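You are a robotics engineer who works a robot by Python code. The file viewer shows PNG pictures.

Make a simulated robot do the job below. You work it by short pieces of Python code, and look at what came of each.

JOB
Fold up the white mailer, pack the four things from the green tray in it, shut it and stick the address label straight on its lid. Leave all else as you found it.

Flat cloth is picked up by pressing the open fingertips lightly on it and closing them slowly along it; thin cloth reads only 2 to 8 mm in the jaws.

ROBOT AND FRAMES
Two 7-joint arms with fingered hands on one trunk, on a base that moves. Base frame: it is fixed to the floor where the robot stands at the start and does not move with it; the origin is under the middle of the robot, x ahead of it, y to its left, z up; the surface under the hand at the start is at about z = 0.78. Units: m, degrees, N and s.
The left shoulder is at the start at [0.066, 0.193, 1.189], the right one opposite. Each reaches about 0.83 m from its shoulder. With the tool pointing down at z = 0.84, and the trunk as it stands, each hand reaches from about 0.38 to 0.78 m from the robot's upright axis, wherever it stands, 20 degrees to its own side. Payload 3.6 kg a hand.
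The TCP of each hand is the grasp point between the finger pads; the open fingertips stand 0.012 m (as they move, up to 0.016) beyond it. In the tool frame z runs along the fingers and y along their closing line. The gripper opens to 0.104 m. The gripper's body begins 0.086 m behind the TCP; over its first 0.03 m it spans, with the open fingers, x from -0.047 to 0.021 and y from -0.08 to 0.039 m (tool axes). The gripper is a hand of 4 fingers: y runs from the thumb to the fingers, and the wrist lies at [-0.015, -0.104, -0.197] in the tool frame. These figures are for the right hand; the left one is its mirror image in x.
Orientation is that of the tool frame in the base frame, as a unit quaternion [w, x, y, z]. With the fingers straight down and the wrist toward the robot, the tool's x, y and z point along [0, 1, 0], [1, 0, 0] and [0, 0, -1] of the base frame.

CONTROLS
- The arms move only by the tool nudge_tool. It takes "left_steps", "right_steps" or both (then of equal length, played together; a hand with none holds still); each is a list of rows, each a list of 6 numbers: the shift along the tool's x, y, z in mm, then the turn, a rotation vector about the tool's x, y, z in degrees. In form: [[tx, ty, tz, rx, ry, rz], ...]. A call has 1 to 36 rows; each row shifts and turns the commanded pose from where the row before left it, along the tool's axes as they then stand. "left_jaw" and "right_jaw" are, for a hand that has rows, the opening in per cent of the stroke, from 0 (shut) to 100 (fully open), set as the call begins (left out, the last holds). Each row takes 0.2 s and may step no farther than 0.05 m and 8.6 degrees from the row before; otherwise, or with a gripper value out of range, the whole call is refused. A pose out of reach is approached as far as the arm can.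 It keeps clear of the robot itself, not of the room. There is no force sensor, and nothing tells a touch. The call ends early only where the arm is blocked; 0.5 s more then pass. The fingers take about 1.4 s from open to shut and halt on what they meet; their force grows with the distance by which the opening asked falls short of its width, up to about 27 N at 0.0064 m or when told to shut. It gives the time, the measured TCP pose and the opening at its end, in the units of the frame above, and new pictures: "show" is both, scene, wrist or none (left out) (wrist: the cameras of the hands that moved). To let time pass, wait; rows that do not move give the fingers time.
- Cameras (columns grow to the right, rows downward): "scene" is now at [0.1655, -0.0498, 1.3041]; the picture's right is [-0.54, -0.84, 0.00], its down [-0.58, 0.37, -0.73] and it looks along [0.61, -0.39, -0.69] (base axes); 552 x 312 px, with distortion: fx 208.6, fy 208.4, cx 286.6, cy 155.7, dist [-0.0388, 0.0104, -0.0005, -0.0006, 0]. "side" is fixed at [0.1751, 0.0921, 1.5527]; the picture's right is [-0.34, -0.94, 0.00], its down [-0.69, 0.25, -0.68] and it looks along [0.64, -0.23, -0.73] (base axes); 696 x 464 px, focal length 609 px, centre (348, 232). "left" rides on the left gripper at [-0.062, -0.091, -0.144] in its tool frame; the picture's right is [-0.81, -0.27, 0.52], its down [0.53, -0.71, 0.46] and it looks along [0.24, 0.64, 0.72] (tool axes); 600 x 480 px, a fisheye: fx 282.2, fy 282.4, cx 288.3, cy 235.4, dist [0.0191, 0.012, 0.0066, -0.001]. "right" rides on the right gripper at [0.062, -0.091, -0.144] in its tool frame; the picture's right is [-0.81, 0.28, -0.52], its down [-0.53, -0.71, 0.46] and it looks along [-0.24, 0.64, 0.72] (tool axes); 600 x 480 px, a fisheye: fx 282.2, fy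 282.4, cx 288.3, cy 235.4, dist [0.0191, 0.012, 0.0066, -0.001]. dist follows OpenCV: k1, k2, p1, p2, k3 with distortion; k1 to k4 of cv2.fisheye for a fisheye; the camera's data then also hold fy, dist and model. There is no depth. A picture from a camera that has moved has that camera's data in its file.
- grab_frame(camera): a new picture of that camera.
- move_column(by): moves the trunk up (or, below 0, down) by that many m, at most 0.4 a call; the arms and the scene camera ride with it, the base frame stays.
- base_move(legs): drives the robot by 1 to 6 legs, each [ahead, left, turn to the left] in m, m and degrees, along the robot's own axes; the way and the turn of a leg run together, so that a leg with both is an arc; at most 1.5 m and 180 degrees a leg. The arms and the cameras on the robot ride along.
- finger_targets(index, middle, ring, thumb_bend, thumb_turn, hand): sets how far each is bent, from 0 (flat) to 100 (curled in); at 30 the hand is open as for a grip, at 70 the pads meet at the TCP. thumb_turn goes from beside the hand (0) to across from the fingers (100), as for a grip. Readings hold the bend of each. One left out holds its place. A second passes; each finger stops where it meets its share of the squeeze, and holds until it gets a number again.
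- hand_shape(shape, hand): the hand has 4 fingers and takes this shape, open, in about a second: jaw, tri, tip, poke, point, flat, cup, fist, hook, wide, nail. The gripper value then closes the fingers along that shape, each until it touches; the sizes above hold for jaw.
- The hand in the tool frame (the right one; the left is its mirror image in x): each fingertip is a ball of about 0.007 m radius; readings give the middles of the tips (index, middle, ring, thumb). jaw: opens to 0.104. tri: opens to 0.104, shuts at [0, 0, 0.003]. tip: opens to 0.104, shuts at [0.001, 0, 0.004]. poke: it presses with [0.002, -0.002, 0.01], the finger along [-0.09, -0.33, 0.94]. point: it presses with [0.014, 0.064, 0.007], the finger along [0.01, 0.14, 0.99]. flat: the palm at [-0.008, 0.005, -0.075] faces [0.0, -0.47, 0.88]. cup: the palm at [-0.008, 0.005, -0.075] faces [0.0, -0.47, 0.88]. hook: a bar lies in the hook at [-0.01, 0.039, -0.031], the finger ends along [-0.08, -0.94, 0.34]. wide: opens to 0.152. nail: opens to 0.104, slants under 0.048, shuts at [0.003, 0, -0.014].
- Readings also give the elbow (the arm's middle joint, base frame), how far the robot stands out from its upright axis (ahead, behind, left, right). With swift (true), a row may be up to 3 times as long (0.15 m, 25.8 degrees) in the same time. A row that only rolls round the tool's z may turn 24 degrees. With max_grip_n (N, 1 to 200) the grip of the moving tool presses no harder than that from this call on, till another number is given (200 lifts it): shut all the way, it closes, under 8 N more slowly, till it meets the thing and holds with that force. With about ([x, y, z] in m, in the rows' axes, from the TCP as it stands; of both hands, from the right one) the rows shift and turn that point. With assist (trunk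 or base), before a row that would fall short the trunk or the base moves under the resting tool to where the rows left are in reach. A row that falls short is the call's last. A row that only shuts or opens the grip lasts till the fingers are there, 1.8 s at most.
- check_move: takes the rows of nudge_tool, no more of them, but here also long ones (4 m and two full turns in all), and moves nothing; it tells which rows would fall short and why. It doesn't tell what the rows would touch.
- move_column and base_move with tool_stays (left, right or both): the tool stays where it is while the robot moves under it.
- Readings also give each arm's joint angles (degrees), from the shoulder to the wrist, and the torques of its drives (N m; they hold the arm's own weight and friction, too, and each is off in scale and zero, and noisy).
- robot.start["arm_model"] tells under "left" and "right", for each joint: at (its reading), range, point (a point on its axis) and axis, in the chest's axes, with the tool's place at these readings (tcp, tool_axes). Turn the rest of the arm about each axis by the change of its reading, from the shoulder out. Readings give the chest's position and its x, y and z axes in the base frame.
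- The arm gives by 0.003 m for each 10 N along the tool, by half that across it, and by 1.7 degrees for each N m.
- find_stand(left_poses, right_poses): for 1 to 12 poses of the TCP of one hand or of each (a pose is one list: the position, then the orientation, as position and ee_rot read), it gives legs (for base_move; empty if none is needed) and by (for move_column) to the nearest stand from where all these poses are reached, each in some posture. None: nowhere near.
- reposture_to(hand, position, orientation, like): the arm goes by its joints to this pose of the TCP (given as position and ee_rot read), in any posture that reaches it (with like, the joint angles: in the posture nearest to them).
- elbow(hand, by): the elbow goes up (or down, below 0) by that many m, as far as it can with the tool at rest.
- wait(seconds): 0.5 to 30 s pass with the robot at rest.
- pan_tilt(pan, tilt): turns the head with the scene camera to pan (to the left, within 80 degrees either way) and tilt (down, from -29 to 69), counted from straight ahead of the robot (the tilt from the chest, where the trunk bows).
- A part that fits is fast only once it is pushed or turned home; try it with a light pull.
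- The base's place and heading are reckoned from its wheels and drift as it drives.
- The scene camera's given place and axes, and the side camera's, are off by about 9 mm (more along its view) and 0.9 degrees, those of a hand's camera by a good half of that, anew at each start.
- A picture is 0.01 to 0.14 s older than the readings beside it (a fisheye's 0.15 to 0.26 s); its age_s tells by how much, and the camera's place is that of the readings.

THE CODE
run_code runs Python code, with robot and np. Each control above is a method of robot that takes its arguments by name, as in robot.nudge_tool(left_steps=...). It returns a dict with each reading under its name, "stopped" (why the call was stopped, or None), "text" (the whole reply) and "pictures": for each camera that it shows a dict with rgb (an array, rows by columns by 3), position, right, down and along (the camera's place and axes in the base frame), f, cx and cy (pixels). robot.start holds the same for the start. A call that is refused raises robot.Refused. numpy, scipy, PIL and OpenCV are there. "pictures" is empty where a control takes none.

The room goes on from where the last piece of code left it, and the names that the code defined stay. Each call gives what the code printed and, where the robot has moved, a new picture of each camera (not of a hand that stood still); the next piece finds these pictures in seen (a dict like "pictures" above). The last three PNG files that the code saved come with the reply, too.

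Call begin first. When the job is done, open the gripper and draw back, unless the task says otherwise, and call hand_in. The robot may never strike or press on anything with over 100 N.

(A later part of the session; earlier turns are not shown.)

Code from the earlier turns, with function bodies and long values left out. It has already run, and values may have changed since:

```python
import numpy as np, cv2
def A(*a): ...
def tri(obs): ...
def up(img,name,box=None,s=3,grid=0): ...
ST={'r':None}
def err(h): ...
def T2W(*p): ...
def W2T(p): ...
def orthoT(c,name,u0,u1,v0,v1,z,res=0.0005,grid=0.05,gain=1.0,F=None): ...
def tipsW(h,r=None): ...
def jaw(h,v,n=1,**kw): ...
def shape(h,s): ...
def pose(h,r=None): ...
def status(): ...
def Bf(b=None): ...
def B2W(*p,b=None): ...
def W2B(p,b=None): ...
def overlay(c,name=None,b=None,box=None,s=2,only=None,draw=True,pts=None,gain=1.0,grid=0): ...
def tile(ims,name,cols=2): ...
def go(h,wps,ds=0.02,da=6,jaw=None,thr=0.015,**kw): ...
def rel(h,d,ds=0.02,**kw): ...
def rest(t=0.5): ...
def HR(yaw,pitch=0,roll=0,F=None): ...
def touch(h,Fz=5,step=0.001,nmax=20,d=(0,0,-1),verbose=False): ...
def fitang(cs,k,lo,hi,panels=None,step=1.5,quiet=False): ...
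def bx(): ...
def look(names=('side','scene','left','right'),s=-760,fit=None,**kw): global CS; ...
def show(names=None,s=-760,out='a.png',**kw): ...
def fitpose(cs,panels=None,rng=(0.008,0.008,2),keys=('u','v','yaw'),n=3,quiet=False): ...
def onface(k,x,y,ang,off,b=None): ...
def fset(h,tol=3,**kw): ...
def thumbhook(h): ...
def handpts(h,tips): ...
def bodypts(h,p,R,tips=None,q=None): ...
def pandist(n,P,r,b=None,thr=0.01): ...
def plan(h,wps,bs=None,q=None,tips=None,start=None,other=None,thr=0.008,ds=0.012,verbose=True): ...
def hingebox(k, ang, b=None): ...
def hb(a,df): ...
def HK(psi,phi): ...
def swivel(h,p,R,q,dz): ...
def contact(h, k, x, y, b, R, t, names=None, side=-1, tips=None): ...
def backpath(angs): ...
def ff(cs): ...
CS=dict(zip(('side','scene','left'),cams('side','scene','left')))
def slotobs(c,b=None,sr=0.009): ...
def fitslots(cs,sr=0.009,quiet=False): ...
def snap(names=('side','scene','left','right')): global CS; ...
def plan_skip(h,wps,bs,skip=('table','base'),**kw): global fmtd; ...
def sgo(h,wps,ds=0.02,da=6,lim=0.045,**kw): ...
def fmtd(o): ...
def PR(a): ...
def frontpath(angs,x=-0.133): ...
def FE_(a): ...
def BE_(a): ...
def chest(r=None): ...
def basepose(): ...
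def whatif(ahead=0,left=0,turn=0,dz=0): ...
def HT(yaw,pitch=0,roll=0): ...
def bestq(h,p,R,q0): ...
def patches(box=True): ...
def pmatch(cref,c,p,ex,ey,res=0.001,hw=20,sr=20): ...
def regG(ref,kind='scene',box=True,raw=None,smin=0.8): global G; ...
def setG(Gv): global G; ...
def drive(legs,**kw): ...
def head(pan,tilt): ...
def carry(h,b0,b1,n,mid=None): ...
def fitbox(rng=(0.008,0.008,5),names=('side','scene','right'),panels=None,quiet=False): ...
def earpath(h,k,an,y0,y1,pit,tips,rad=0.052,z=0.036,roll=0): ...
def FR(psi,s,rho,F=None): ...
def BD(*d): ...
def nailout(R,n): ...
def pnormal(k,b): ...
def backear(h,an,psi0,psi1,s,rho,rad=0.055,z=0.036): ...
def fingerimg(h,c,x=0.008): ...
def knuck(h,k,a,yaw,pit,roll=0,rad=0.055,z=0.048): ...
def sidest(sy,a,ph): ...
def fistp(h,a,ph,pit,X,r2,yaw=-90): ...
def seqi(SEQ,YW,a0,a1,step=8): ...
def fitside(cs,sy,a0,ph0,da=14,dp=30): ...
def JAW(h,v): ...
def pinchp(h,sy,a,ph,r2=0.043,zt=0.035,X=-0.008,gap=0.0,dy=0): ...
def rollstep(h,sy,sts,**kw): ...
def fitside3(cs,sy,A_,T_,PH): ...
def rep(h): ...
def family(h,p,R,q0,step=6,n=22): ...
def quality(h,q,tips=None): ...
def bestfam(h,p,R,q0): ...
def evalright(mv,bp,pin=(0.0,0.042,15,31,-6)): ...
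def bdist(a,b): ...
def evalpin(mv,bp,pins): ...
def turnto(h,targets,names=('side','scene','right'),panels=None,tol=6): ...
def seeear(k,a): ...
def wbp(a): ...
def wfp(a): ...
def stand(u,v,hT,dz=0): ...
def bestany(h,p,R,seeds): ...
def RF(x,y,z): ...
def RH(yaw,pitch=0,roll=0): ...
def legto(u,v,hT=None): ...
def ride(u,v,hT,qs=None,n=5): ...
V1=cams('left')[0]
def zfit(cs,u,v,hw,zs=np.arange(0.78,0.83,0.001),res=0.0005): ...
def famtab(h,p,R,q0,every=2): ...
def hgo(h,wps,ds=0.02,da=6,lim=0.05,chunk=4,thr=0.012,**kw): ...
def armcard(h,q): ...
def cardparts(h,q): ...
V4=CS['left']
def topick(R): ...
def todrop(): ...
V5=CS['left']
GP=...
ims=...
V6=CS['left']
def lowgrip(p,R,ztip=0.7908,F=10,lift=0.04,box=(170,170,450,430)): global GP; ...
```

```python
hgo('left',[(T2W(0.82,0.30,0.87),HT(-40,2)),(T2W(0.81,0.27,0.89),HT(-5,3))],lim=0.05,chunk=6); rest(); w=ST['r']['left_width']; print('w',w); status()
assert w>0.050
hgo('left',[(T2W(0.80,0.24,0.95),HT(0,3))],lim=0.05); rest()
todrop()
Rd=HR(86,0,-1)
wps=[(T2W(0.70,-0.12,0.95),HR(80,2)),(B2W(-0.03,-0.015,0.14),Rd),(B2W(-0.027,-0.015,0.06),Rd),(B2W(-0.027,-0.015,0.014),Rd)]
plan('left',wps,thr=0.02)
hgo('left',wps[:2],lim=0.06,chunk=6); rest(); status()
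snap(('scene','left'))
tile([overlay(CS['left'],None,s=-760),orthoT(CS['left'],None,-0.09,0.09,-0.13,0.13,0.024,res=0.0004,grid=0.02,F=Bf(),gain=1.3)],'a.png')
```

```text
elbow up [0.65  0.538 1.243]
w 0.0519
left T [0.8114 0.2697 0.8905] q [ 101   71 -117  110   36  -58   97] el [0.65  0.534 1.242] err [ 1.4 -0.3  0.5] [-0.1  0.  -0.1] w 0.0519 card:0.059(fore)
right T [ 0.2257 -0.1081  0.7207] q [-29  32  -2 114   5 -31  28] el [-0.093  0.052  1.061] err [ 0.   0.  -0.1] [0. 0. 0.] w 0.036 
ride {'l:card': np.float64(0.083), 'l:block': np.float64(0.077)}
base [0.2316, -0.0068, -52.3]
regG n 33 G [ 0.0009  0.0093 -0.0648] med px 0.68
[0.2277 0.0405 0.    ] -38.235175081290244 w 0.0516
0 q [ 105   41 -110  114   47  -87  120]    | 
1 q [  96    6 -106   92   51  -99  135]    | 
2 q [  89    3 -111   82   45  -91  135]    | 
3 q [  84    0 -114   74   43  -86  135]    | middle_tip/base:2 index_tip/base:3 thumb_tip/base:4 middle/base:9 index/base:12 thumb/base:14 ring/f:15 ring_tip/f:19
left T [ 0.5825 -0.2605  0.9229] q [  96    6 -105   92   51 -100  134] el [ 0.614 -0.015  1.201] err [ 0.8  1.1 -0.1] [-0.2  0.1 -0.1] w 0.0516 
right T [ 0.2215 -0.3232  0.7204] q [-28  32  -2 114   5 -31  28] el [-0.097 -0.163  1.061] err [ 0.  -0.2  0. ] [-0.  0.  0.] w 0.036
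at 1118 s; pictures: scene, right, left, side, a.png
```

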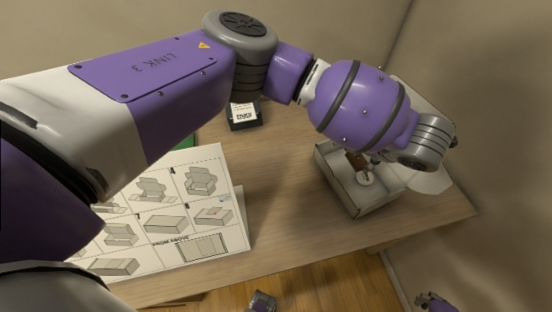

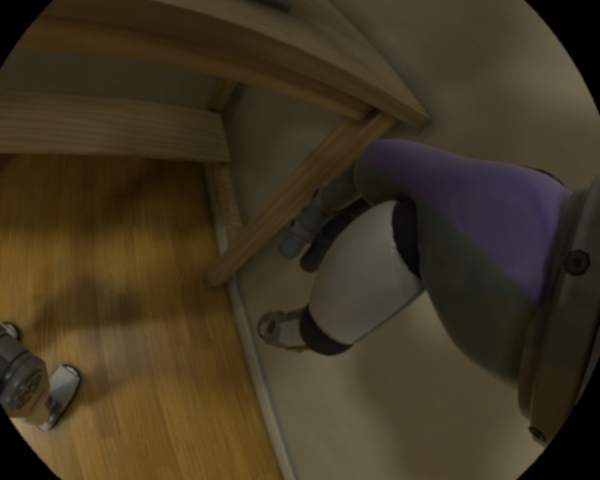

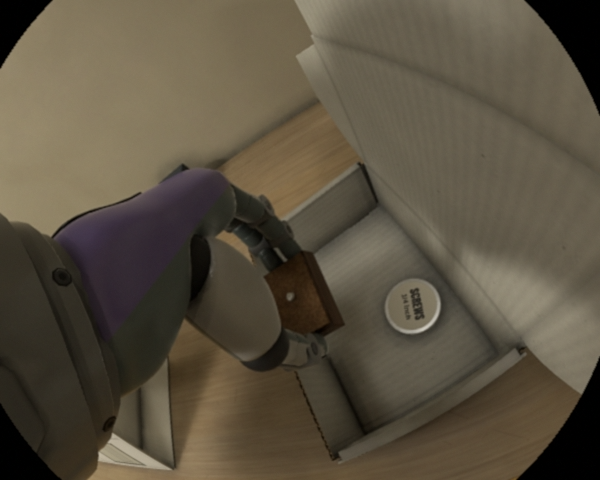

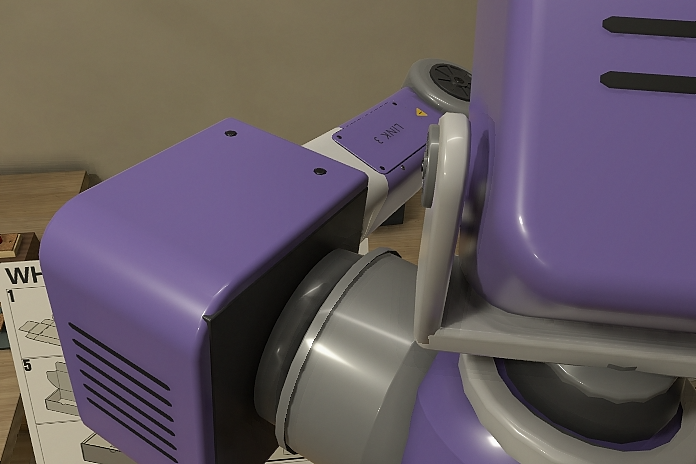

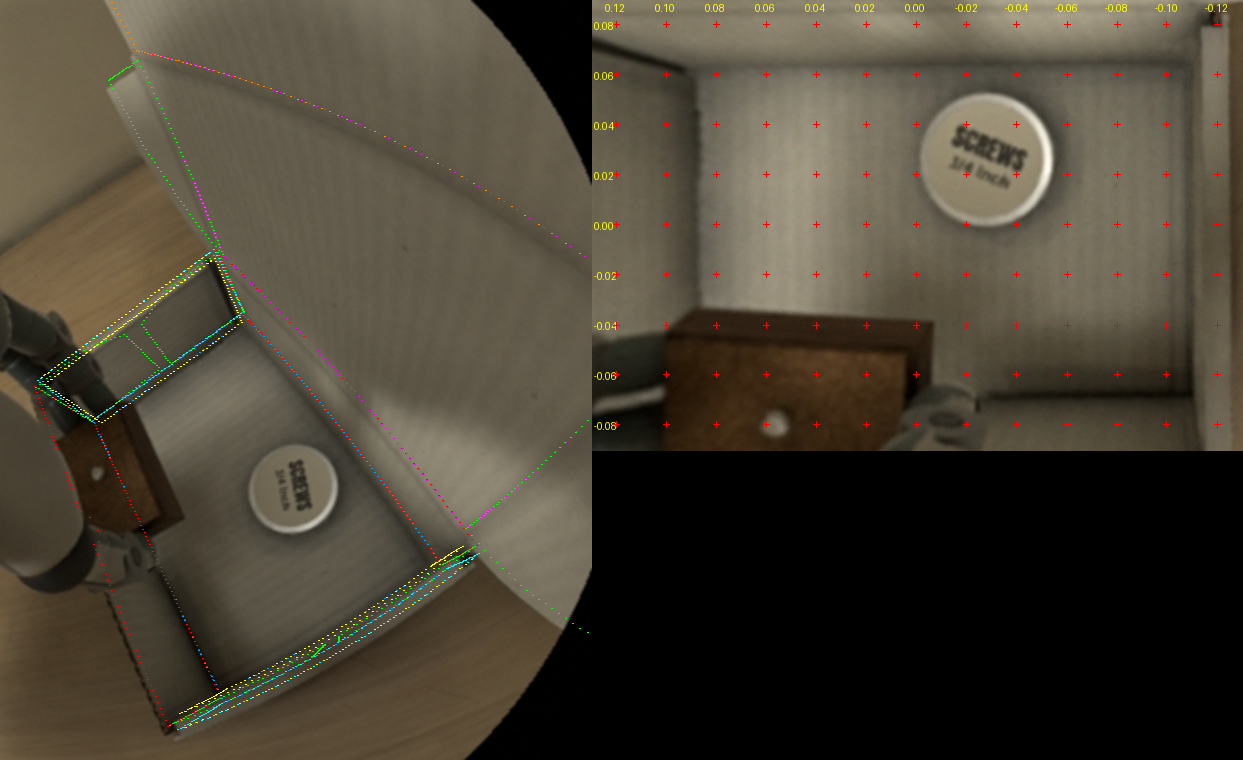

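```python
def setdown(X,Y,zc,R,op,out=(-0.025,None,0.14),lim=0.05):
    hgo('left',[(B2W(X,Y,0.07),R),(B2W(X,Y,zc+0.006),R)],lim=lim,ds=0.015); rest()
    d=B2W(X,Y,zc+0.003)-pose('left')[0]; rel('left',np.clip(d,-0.004,0.004),thr=None)
    touch('left',Fz=1.5,step=0.0012,nmax=3)
    print(W2B(pose('left')[0]),ST['r']['left_width'])
    snap(('left',)); im1=overlay(CS['left'],None,box=(150,150,500,450),s=2,draw=False,gain=1.4)
    jaw('left',op); rest()
    hgo('left',[(B2W(X,Y,0.06),R),(B2W(out[0],Y if out[1] is None else out[1],out[2]),R)],lim=lim-0.005,ds=0.015); rest(); status()
    snap(('scene','left'))
    tile([im1,orthoT(CS['left'],None,-0.09,0.09,-0.13,0.13,0.016,res=0.0004,grid=0.02,F=Bf(),gain=1.3)],'a.png')
setdown(-0.0245,-0.019,0.0131,HR(88,-0.5,-1),62)
```

```text
left touch n 2 lag 0.2 F [ 1.  -0.4 -0.3] tipz [ 8.7  9.3 77.7  9.3]
[-0.026  -0.019   0.0124] 0.0516
left T [ 0.5787 -0.2661  0.9213] q [  95    5 -105   90   51 -101  135] el [ 0.61  -0.023  1.203] err [ 0.1  1.2 -1.7] [ 0.   0.1 -0.2] w 0.0638 
right T [ 0.2215 -0.3232  0.7204] q [-28  32  -2 114   5 -31  28] el [-0.099 -0.16   1.06 ] err [ 0.  -0.2  0. ] [-0.  0.  0.] w 0.036
at 1130 s; pictures: scene, left, side, a.png
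```

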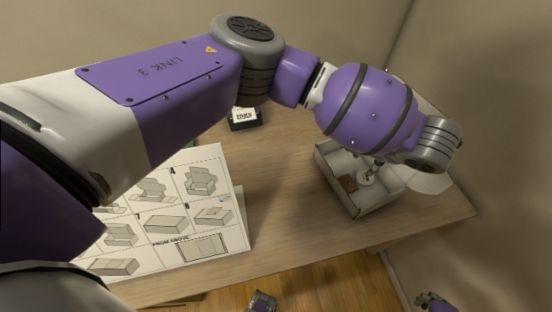

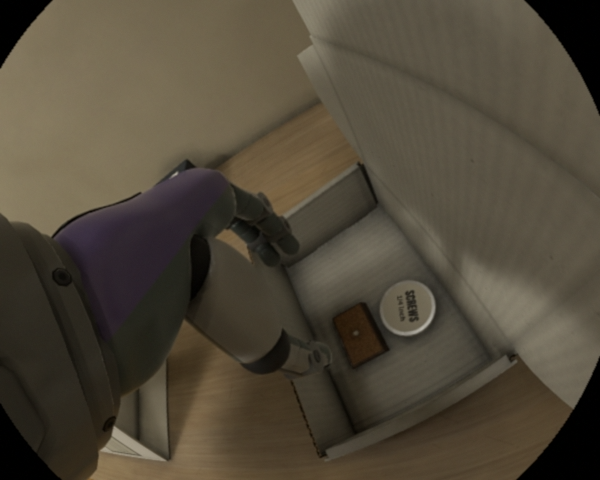

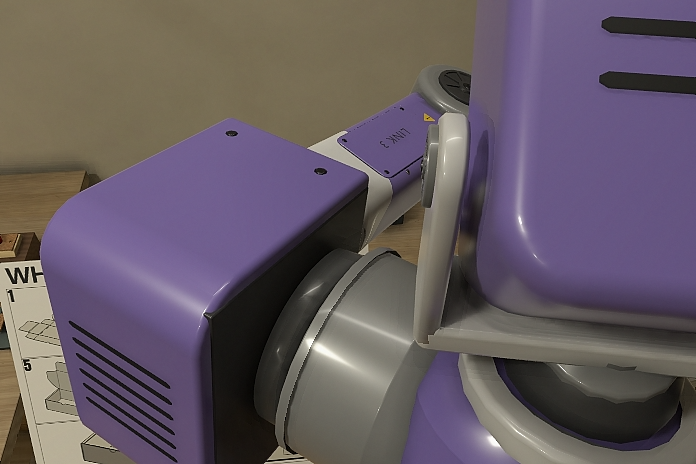

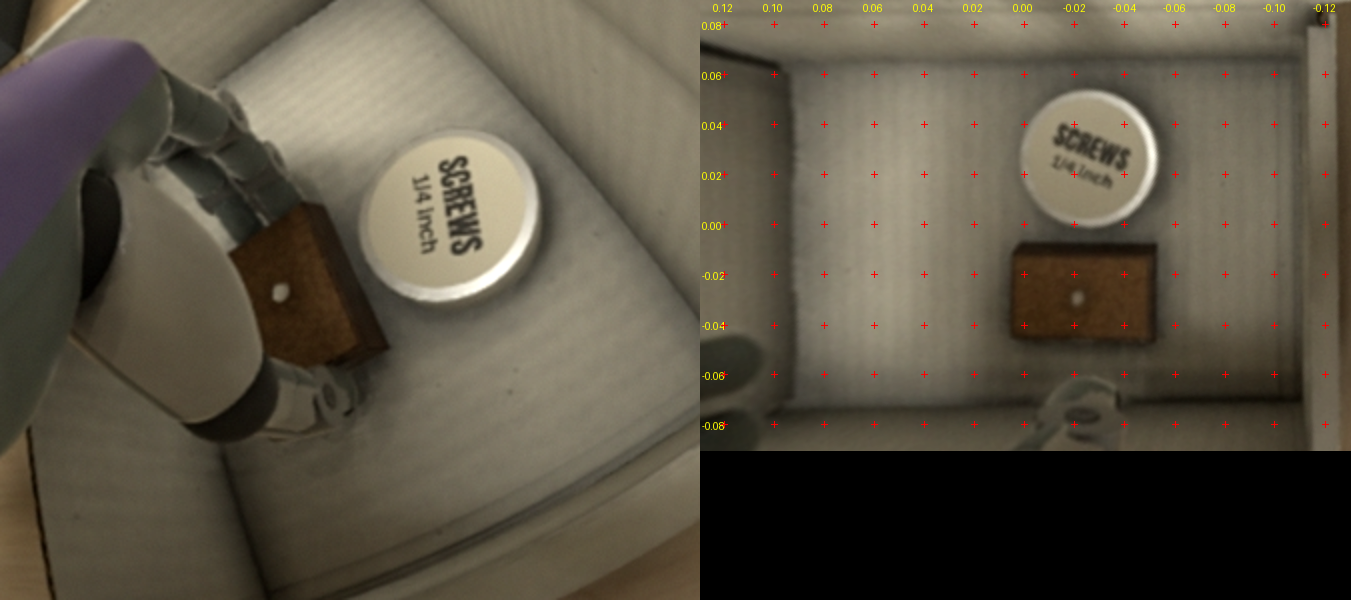

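```python
try: print(zfit([V4,V5],0.735,0.325,0.018),zfit([V1,V6],0.735,0.325,0.018))
except Exception as ex: print(ex)
topick(HT(-70,4))
shape('left','jaw'); jaw('left',70)
Ry_=HT(-108,-0.5)
wps=[(T2W(0.77,0.31,0.94),HT(-100,1)),(T2W(0.741,0.324,0.86),Ry_),(T2W(0.741,0.324,0.796),Ry_)]
plan('left',wps)
hgo('left',wps[:2],lim=0.05,chunk=6); rest(); status()
snap(('left',)); V7=CS['left']
tile([up(CS['left']['rgb'],None,None,1.4),orthoT(CS['left'],None,0.67,0.82,0.26,0.46,0.800,res=0.0003,grid=0.02)],'a.png')
```

```text
(0.798, 0.88) (0.796, 0.97)
ride {'l:card': np.float64(0.07), 'l:block': np.float64(0.098)}
base [0.2657, 0.1887, -52.1]
regG n 46 G [ 0.0018  0.0086 -0.0651] med px 0.13
[0.2122 0.2389 0.    ] -38.034930862885446
0 q [ 111   83 -119   91  129  -49  -76]    | 
1 q [  98   78 -122   85  143  -44 -100]    | 
2 q [  85   70 -119   75  156  -40 -113]    | 
left T [0.7413 0.3234 0.8576] q [  94   79 -117   85  142  -44  -99] el [0.611 0.555 1.238] err [ 0.3 -0.6 -2.4] [0.1 0.1 0.4] w 0.0754 card:0.066(fore)
right T [ 0.2074 -0.1211  0.7208] q [-28  32  -2 114   5 -31  28] el [-0.113  0.043  1.061] err [-0.1 -0.3 -0.2] [ 0.2 -0.1  0. ] w 0.036
at 1144 s; pictures: scene, right, left, side, a.png
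```

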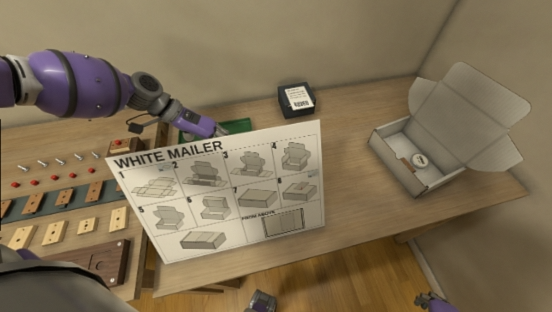

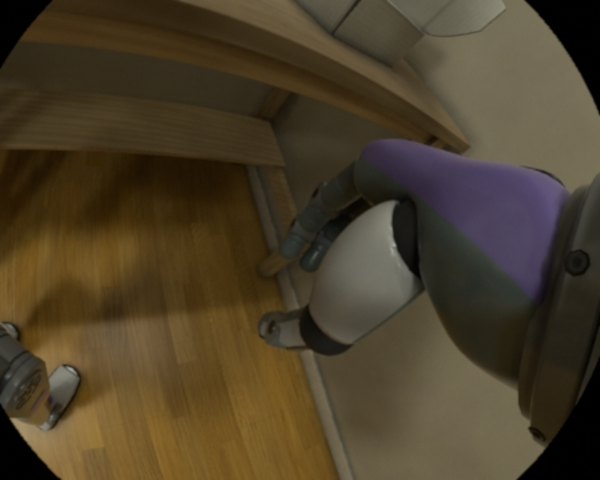

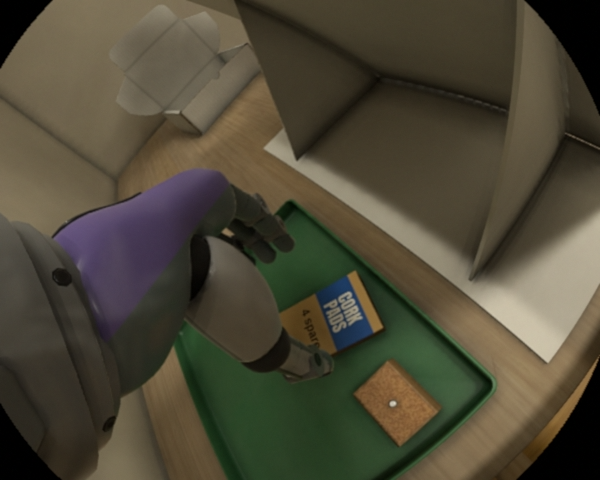

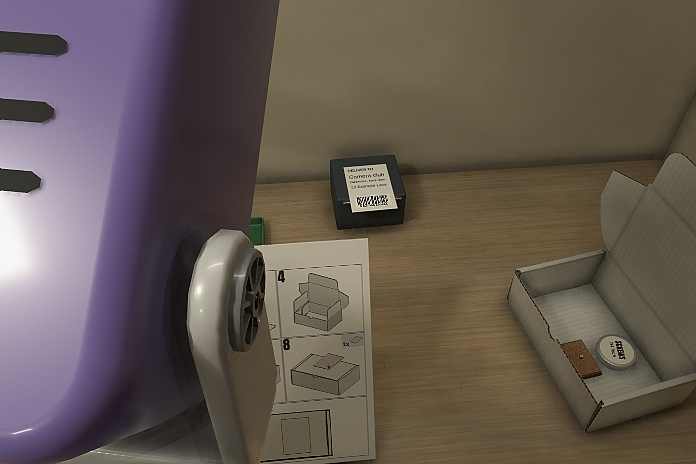

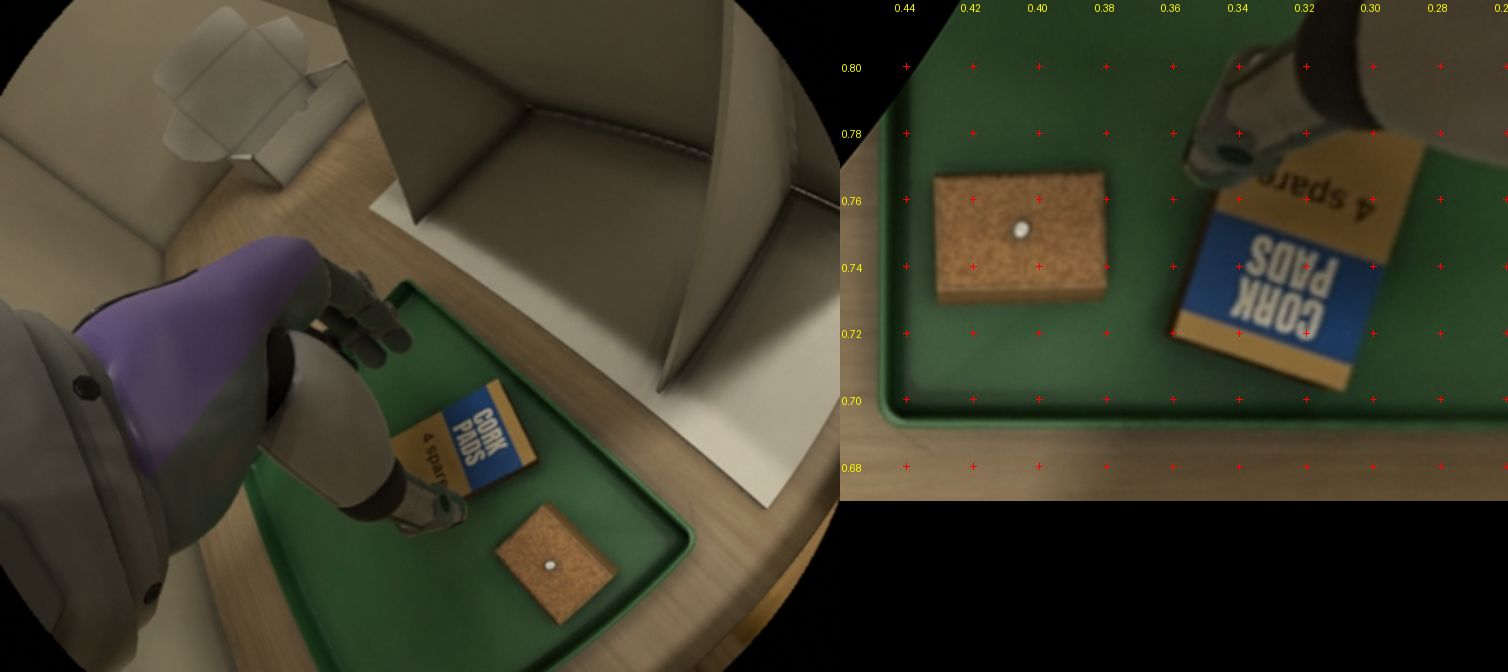

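```python
shape('left','tri'); jaw('left',66); print(ST['r']['left_width'])
lowgrip(T2W(0.7475,0.3215,0.7945),HT(-107.5,-0.8),F=9)
```

```text
0.0704
tips [[0.728, 0.2827, 0.7922], [0.7438, 0.2776, 0.7916], [0.7745, 0.3185, 0.8513], [0.7612, 0.3597, 0.7926]] err [-0.2 -2.2  2.8]
w 0.0497 [[0.7321, 0.2943, 0.7916], [0.7493, 0.2884, 0.7921], [0.7762, 0.3199, 0.8589], [0.7601, 0.3536, 0.7925]]
[0.7499 0.3214 0.7955]
w 0.0495
at 1156 s; pictures: scene, left, side, a.png
```

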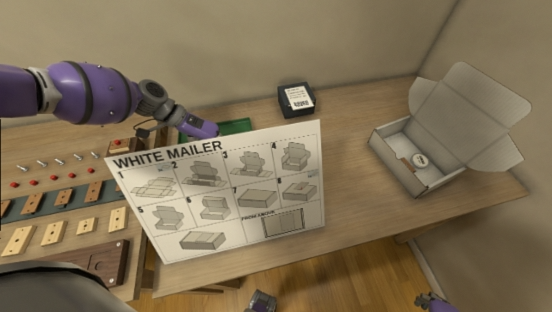

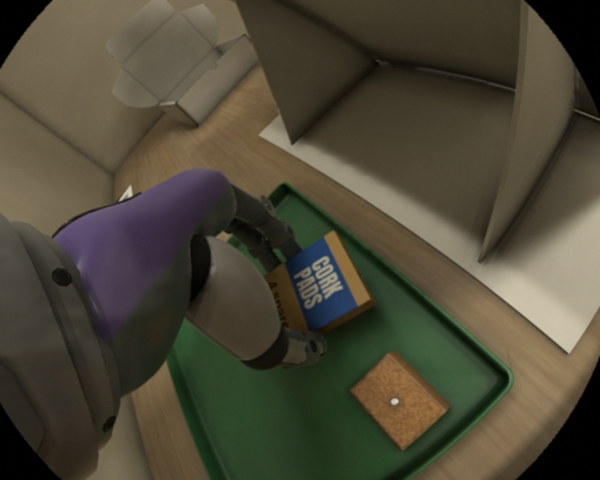

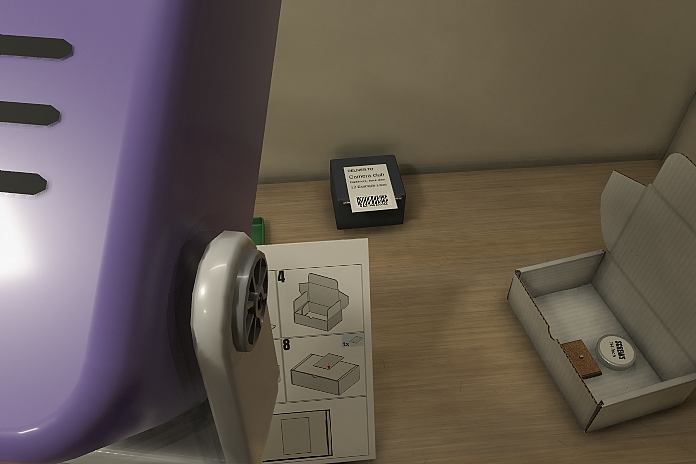

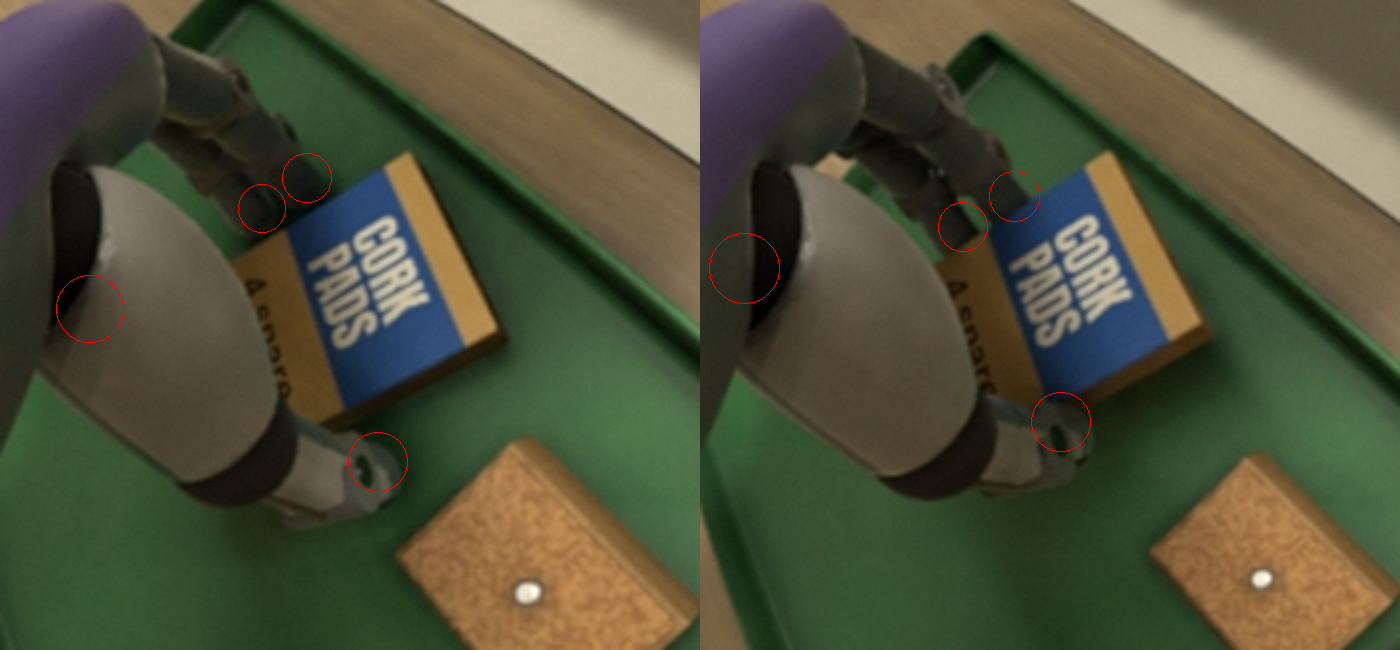

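```python
hgo('left',[(T2W(0.79,0.29,0.89),HT(-90,1))],lim=0.05,chunk=6); rest(); w=ST['r']['left_width']; print('w',w); assert w>0.047
hgo('left',[(T2W(0.79,0.24,0.95),HT(-75,2))],lim=0.05); rest()
todrop()
Rd=HR(1,0,0)
wps=[(T2W(0.71,-0.12,0.95),HR(3,1)),(B2W(-0.02,0.051,0.14),Rd),(B2W(-0.005,0.051,0.10),Rd),(B2W(-0.004,0.051,0.014),Rd)]
plan('left',wps,thr=0.02)
hgo('left',wps[:3],lim=0.06,chunk=6); rest(); status()
snap(('scene','left'))
tile([overlay(CS['left'],None,s=-760),orthoT(CS['left'],None,-0.09,0.09,-0.13,0.13,0.016,res=0.0004,grid=0.02,F=Bf(),gain=1.3)],'a.png')
orthoT(CS['left'],'b.png',-0.09,0.09,-0.03,0.13,W2B(pose('left')[0])[2]+0.002,res=0.0004,grid=0.02,F=Bf(),gain=1.3); print(W2B(pose('left')[0]))
```

```text
w 0.0495
ride {'l:card': np.float64(0.088), 'l:block': np.float64(0.08)}
base [0.2311, 0.0013, -51.9]
regG n 37 G [ 0.0016  0.0107 -0.1675] med px 0.57
[0.2248 0.0471 0.    ] -37.73248076455899 w 0.0495
0 q [ 101   58 -105  108   68  -37   20]    | 
1 q [  96   33 -102   95   57  -41   36]    | 
2 q [  91   28 -103   87   55  -36   35]    | 
3 q [  82   23 -105   73   52  -27   33]  card:0.026(upper)  | middle_tip/base:3 index_tip/base:3 thumb_tip/base:4 middle/base:9 index/base:11 thumb/base:14 ring/il:19 middle/b:19
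left T [ 0.6512 -0.2755  0.8835] q [  92   28 -103   86   56  -37   35] el [0.666 0.097 1.19 ] err [ 0.1 -0.6  0.5] [0.2 0.  0.2] w 0.0496 card:0.064(fore)
right T [ 0.2195 -0.3193  0.72  ] q [-28  32  -2 114   5 -31  28] el [-0.097 -0.158  1.062] err [-0.1  0.1  0. ] [ 0. -0. -0.] w 0.036 
[-0.0044  0.051   0.1005]
at 1170 s; pictures: scene, right, left, side, a.png, b.png
```

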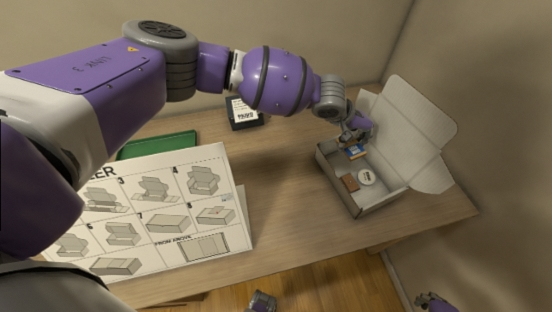

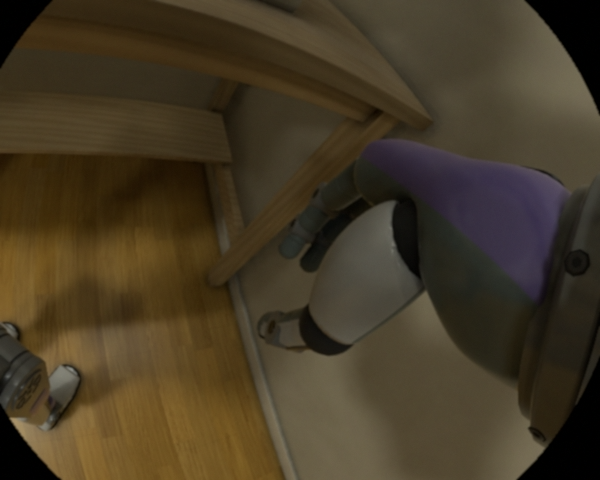

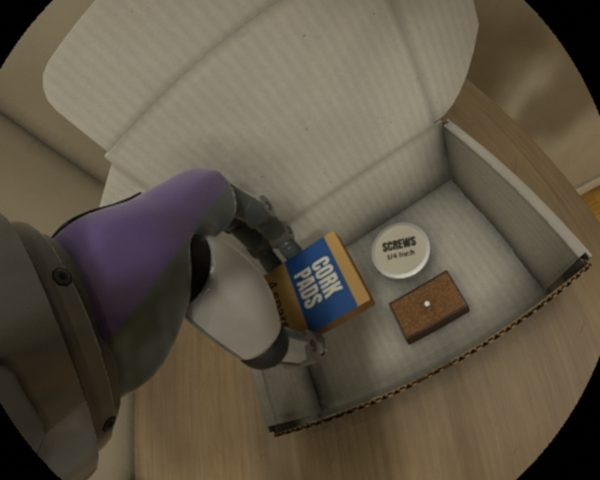

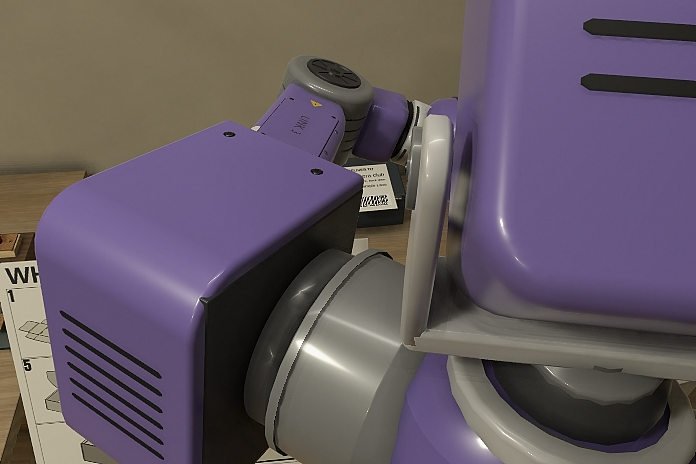

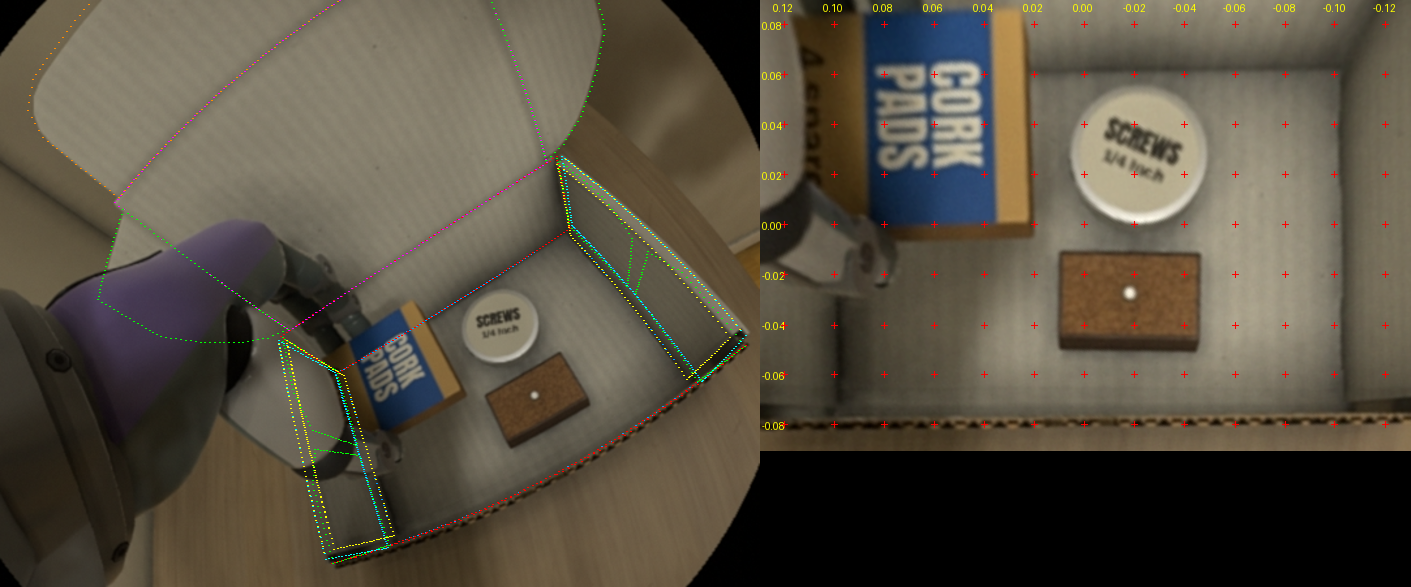

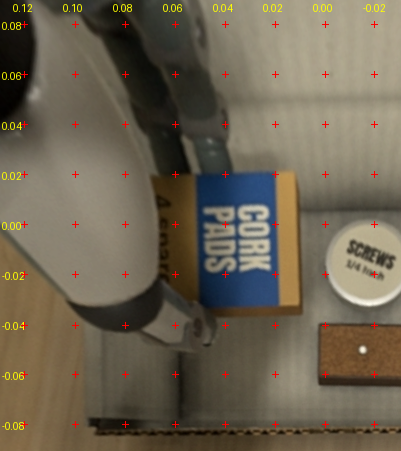

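```python
setdown(-0.003,0.053,0.0125,HR(0.5,-0.5,0),60,out=(-0.012,0.04,0.12))
```

```text
elbow up [0.664 0.079 1.196]
elbow up [0.652 0.055 1.196]
left touch n 2 lag 0.6 F [ 0.7 -0.9 -0.7] tipz [ 8.   8.3 78.7  9.1]
[-0.0029  0.0518  0.0123] 0.0486
left T [ 0.6386 -0.2706  0.9031] q [ 109   24 -125   92   53  -26   56] el [0.67  0.075 1.263] err [-0.4 -0.7  0.1] [ 0.1 -0.1  0. ] w 0.0618 
right T [ 0.2197 -0.3193  0.7201] q [-29  32  -2 114   5 -31  28] el [-0.098 -0.158  1.062] err [-0.   0.   0.1] [ 0. -0. -0.] w 0.036
at 1183 s; pictures: scene, left, side, a.png
```

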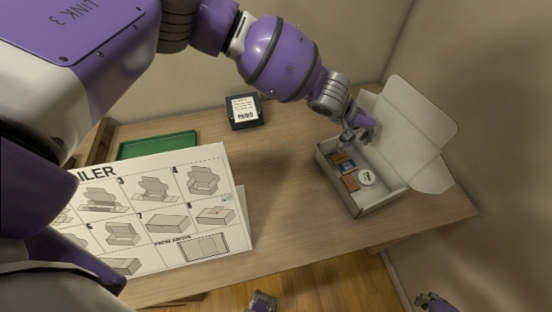

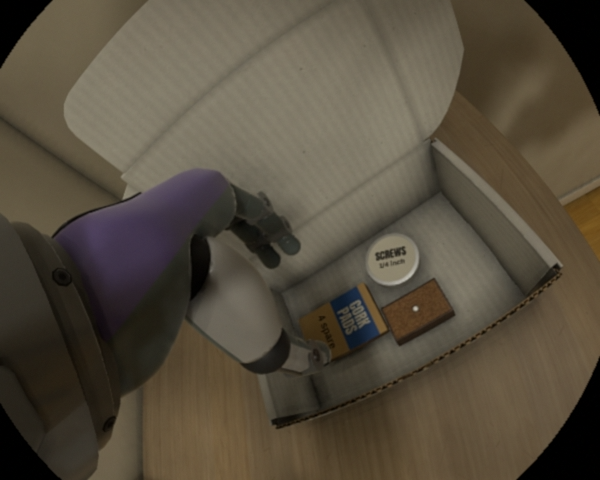

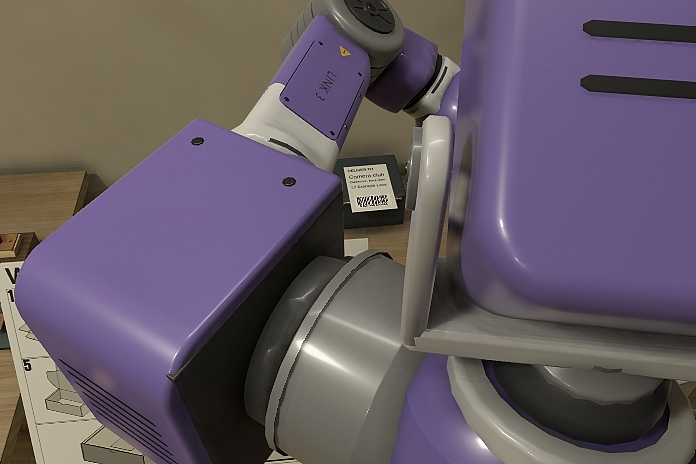

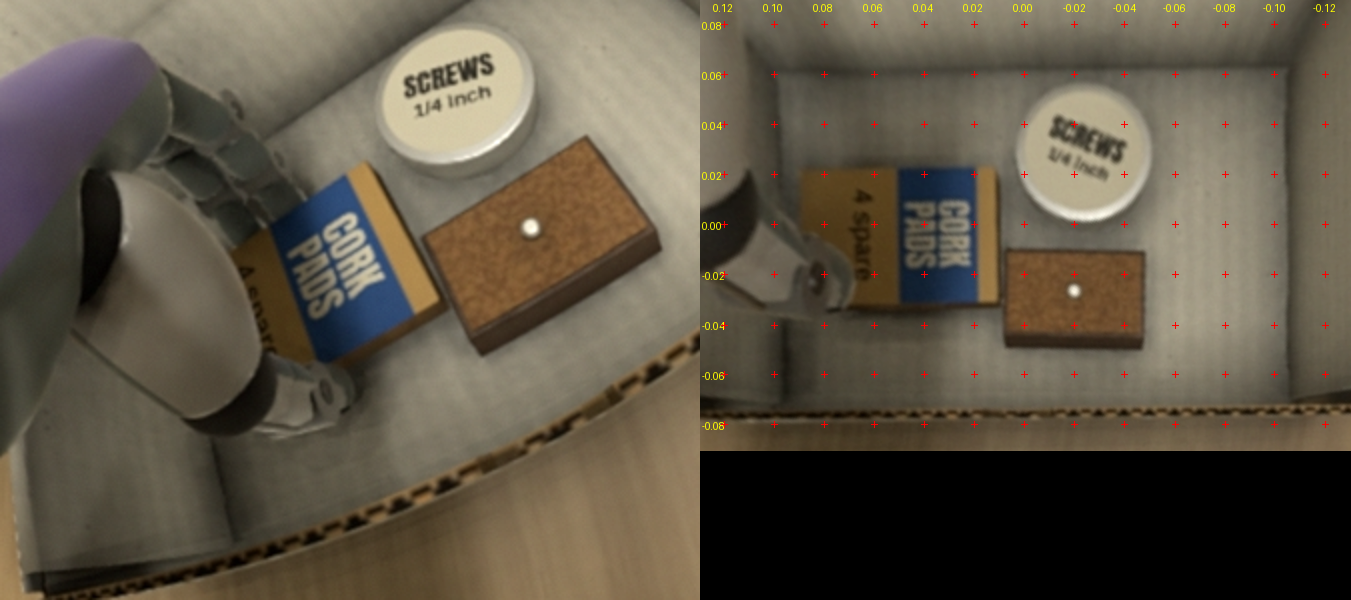

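```python
topick(HT(-80,2))
jaw('left',5,max_grip_n=10)
Rb=HT(-90,-0.8)
wps=[(T2W(0.77,0.39,0.94),HT(-90,1)),(T2W(0.7495,0.42,0.85),Rb),(T2W(0.7495,0.42,0.807),Rb)]
plan('left',wps)
hgo('left',wps[:2],lim=0.05,chunk=6); rest(); status()
snap(('left',)); V8=CS['left']
tile([up(CS['left']['rgb'],None,None,1.4),orthoT(CS['left'],None,0.67,0.82,0.30,0.48,0.797,res=0.0003,grid=0.02)],'a.png')
```

```text
ride {'l:card': np.float64(0.082), 'l:block': np.float64(0.104)}
base [0.2689, 0.1869, -52.2]
regG n 46 G [ 0.0006  0.0095 -0.2585] med px 0.13
[0.2164 0.238  0.    ] -37.941483396193156
0 q [ 113   96 -120   92  127  -51  -76]    | 
1 q [ 106   90 -135   84  154  -40 -105]    | 
2 q [  59   84  -93   77  161  -38 -113]    | 
left T [0.7498 0.4199 0.8507] q [ 100   90 -129   85  152  -39 -104] el [0.569 0.605 1.247] err [ 0.3 -0.1  0.7] [ 0.3 -0.3 -0.1] w 0.0045 card:0.063(fore)
right T [ 0.2135 -0.1241  0.7208] q [-29  32  -2 114   5 -31  28] el [-0.105  0.037  1.062] err [-0.1 -0.   0. ] [ 0.  0. -0.] w 0.036
at 1198 s; pictures: scene, right, left, side, a.png
```

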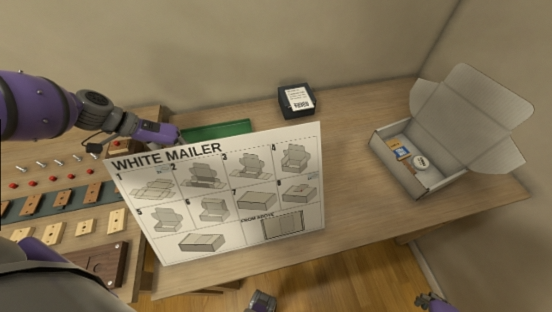

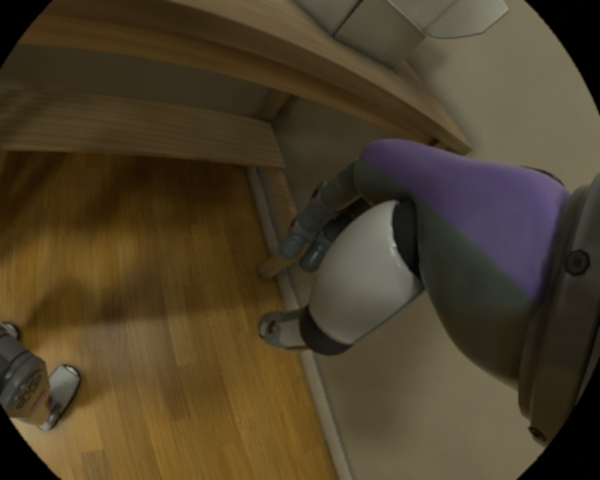

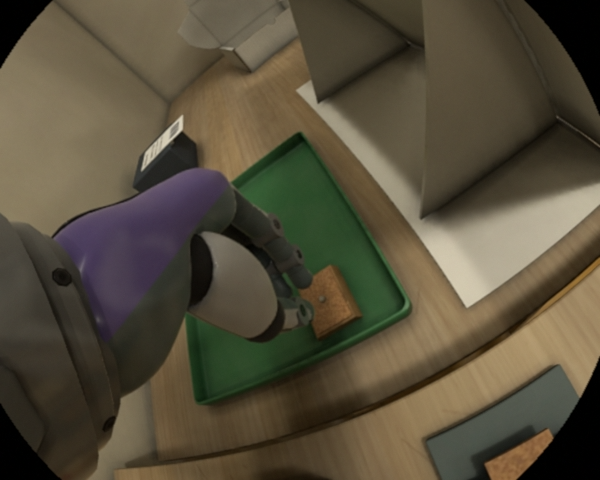

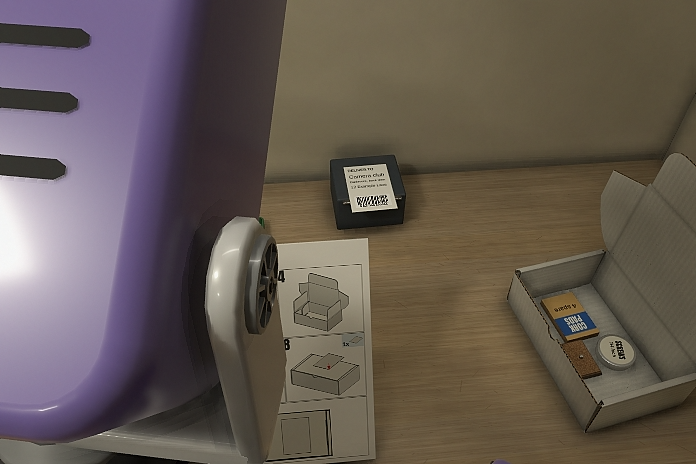

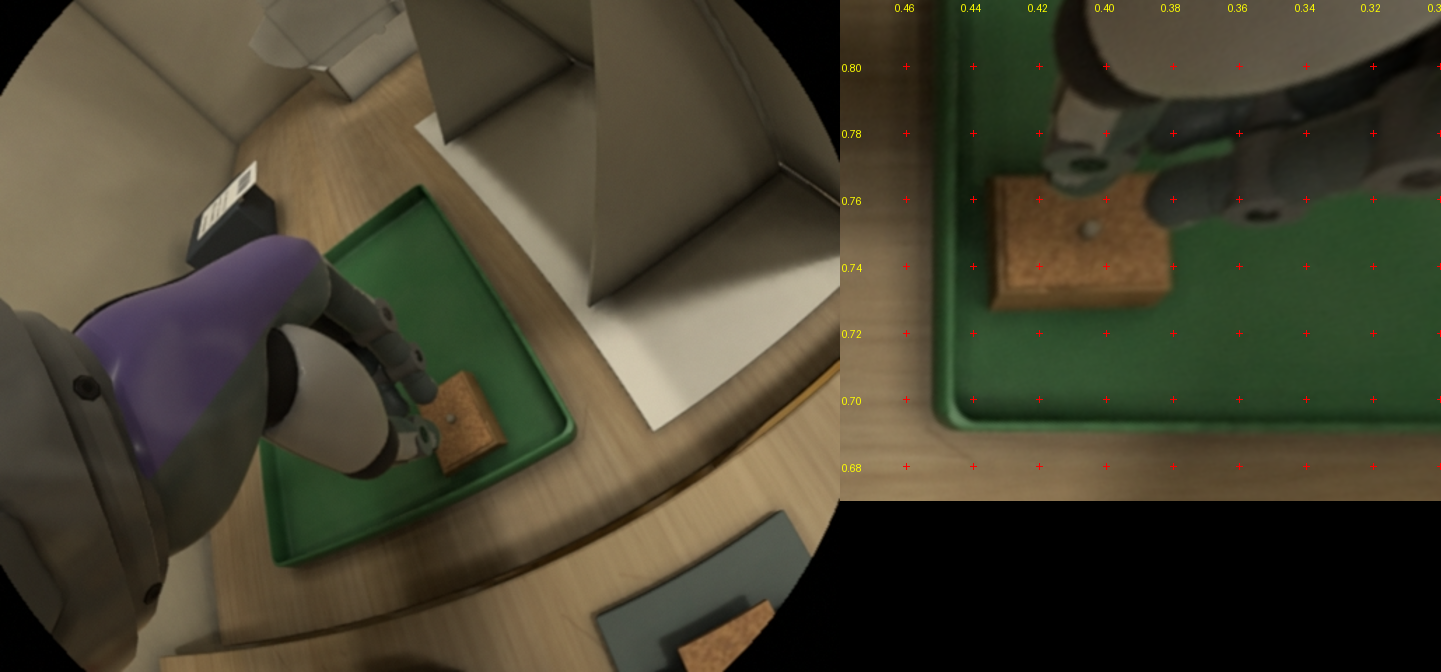

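```python
hgo('left',[(T2W(0.7505,0.4215,0.812),Rb)],lim=0.04,ds=0.012); rest()
touch('left',Fz=1.5,step=0.001,nmax=8,verbose=True)
rel('left',T2W(0.0,-0.022,0),ds=0.004,thr=None); rest()
rel('left',(0,0,0.035),ds=0.012); jaw('left',68); rest()
snap(('left',)); V9=CS['left']
tile([up(CS['left']['rgb'],None,None,1.4),orthoT(CS['left'],None,0.67,0.82,0.30,0.48,0.797,res=0.0003,grid=0.02)],'a.png')
```

```text
0 lag 0.7 F [-0.3  1.2  0.2] tipz [25.3 24.6 83.2 25.1]
1 lag -1.1 F [ 0.3 -0.3 -0.3] tipz [22.5 21.9 80.4 22.2]
2 lag -0.1 F [ 0.1 -1.3 -1.7] tipz [22.5 21.9 80.4 22.2]
3 lag 0.1 F [-0.2 -0.8 -0.7] tipz [21.7 21.  79.6 21.5]
4 lag 0.2 F [ 0.7 -1.5  1.3] tipz [20.8 20.1 78.7 20.5]
5 lag 1.3 F [ 0.9 -2.   3.3] tipz [20.6 20.8 78.8 20.6]
left touch n 5 lag 1.3 F [ 0.9 -2.   3.3] tipz [20.6 20.8 78.8 20.6]
at 1208 s; pictures: scene, left, side, a.png
```

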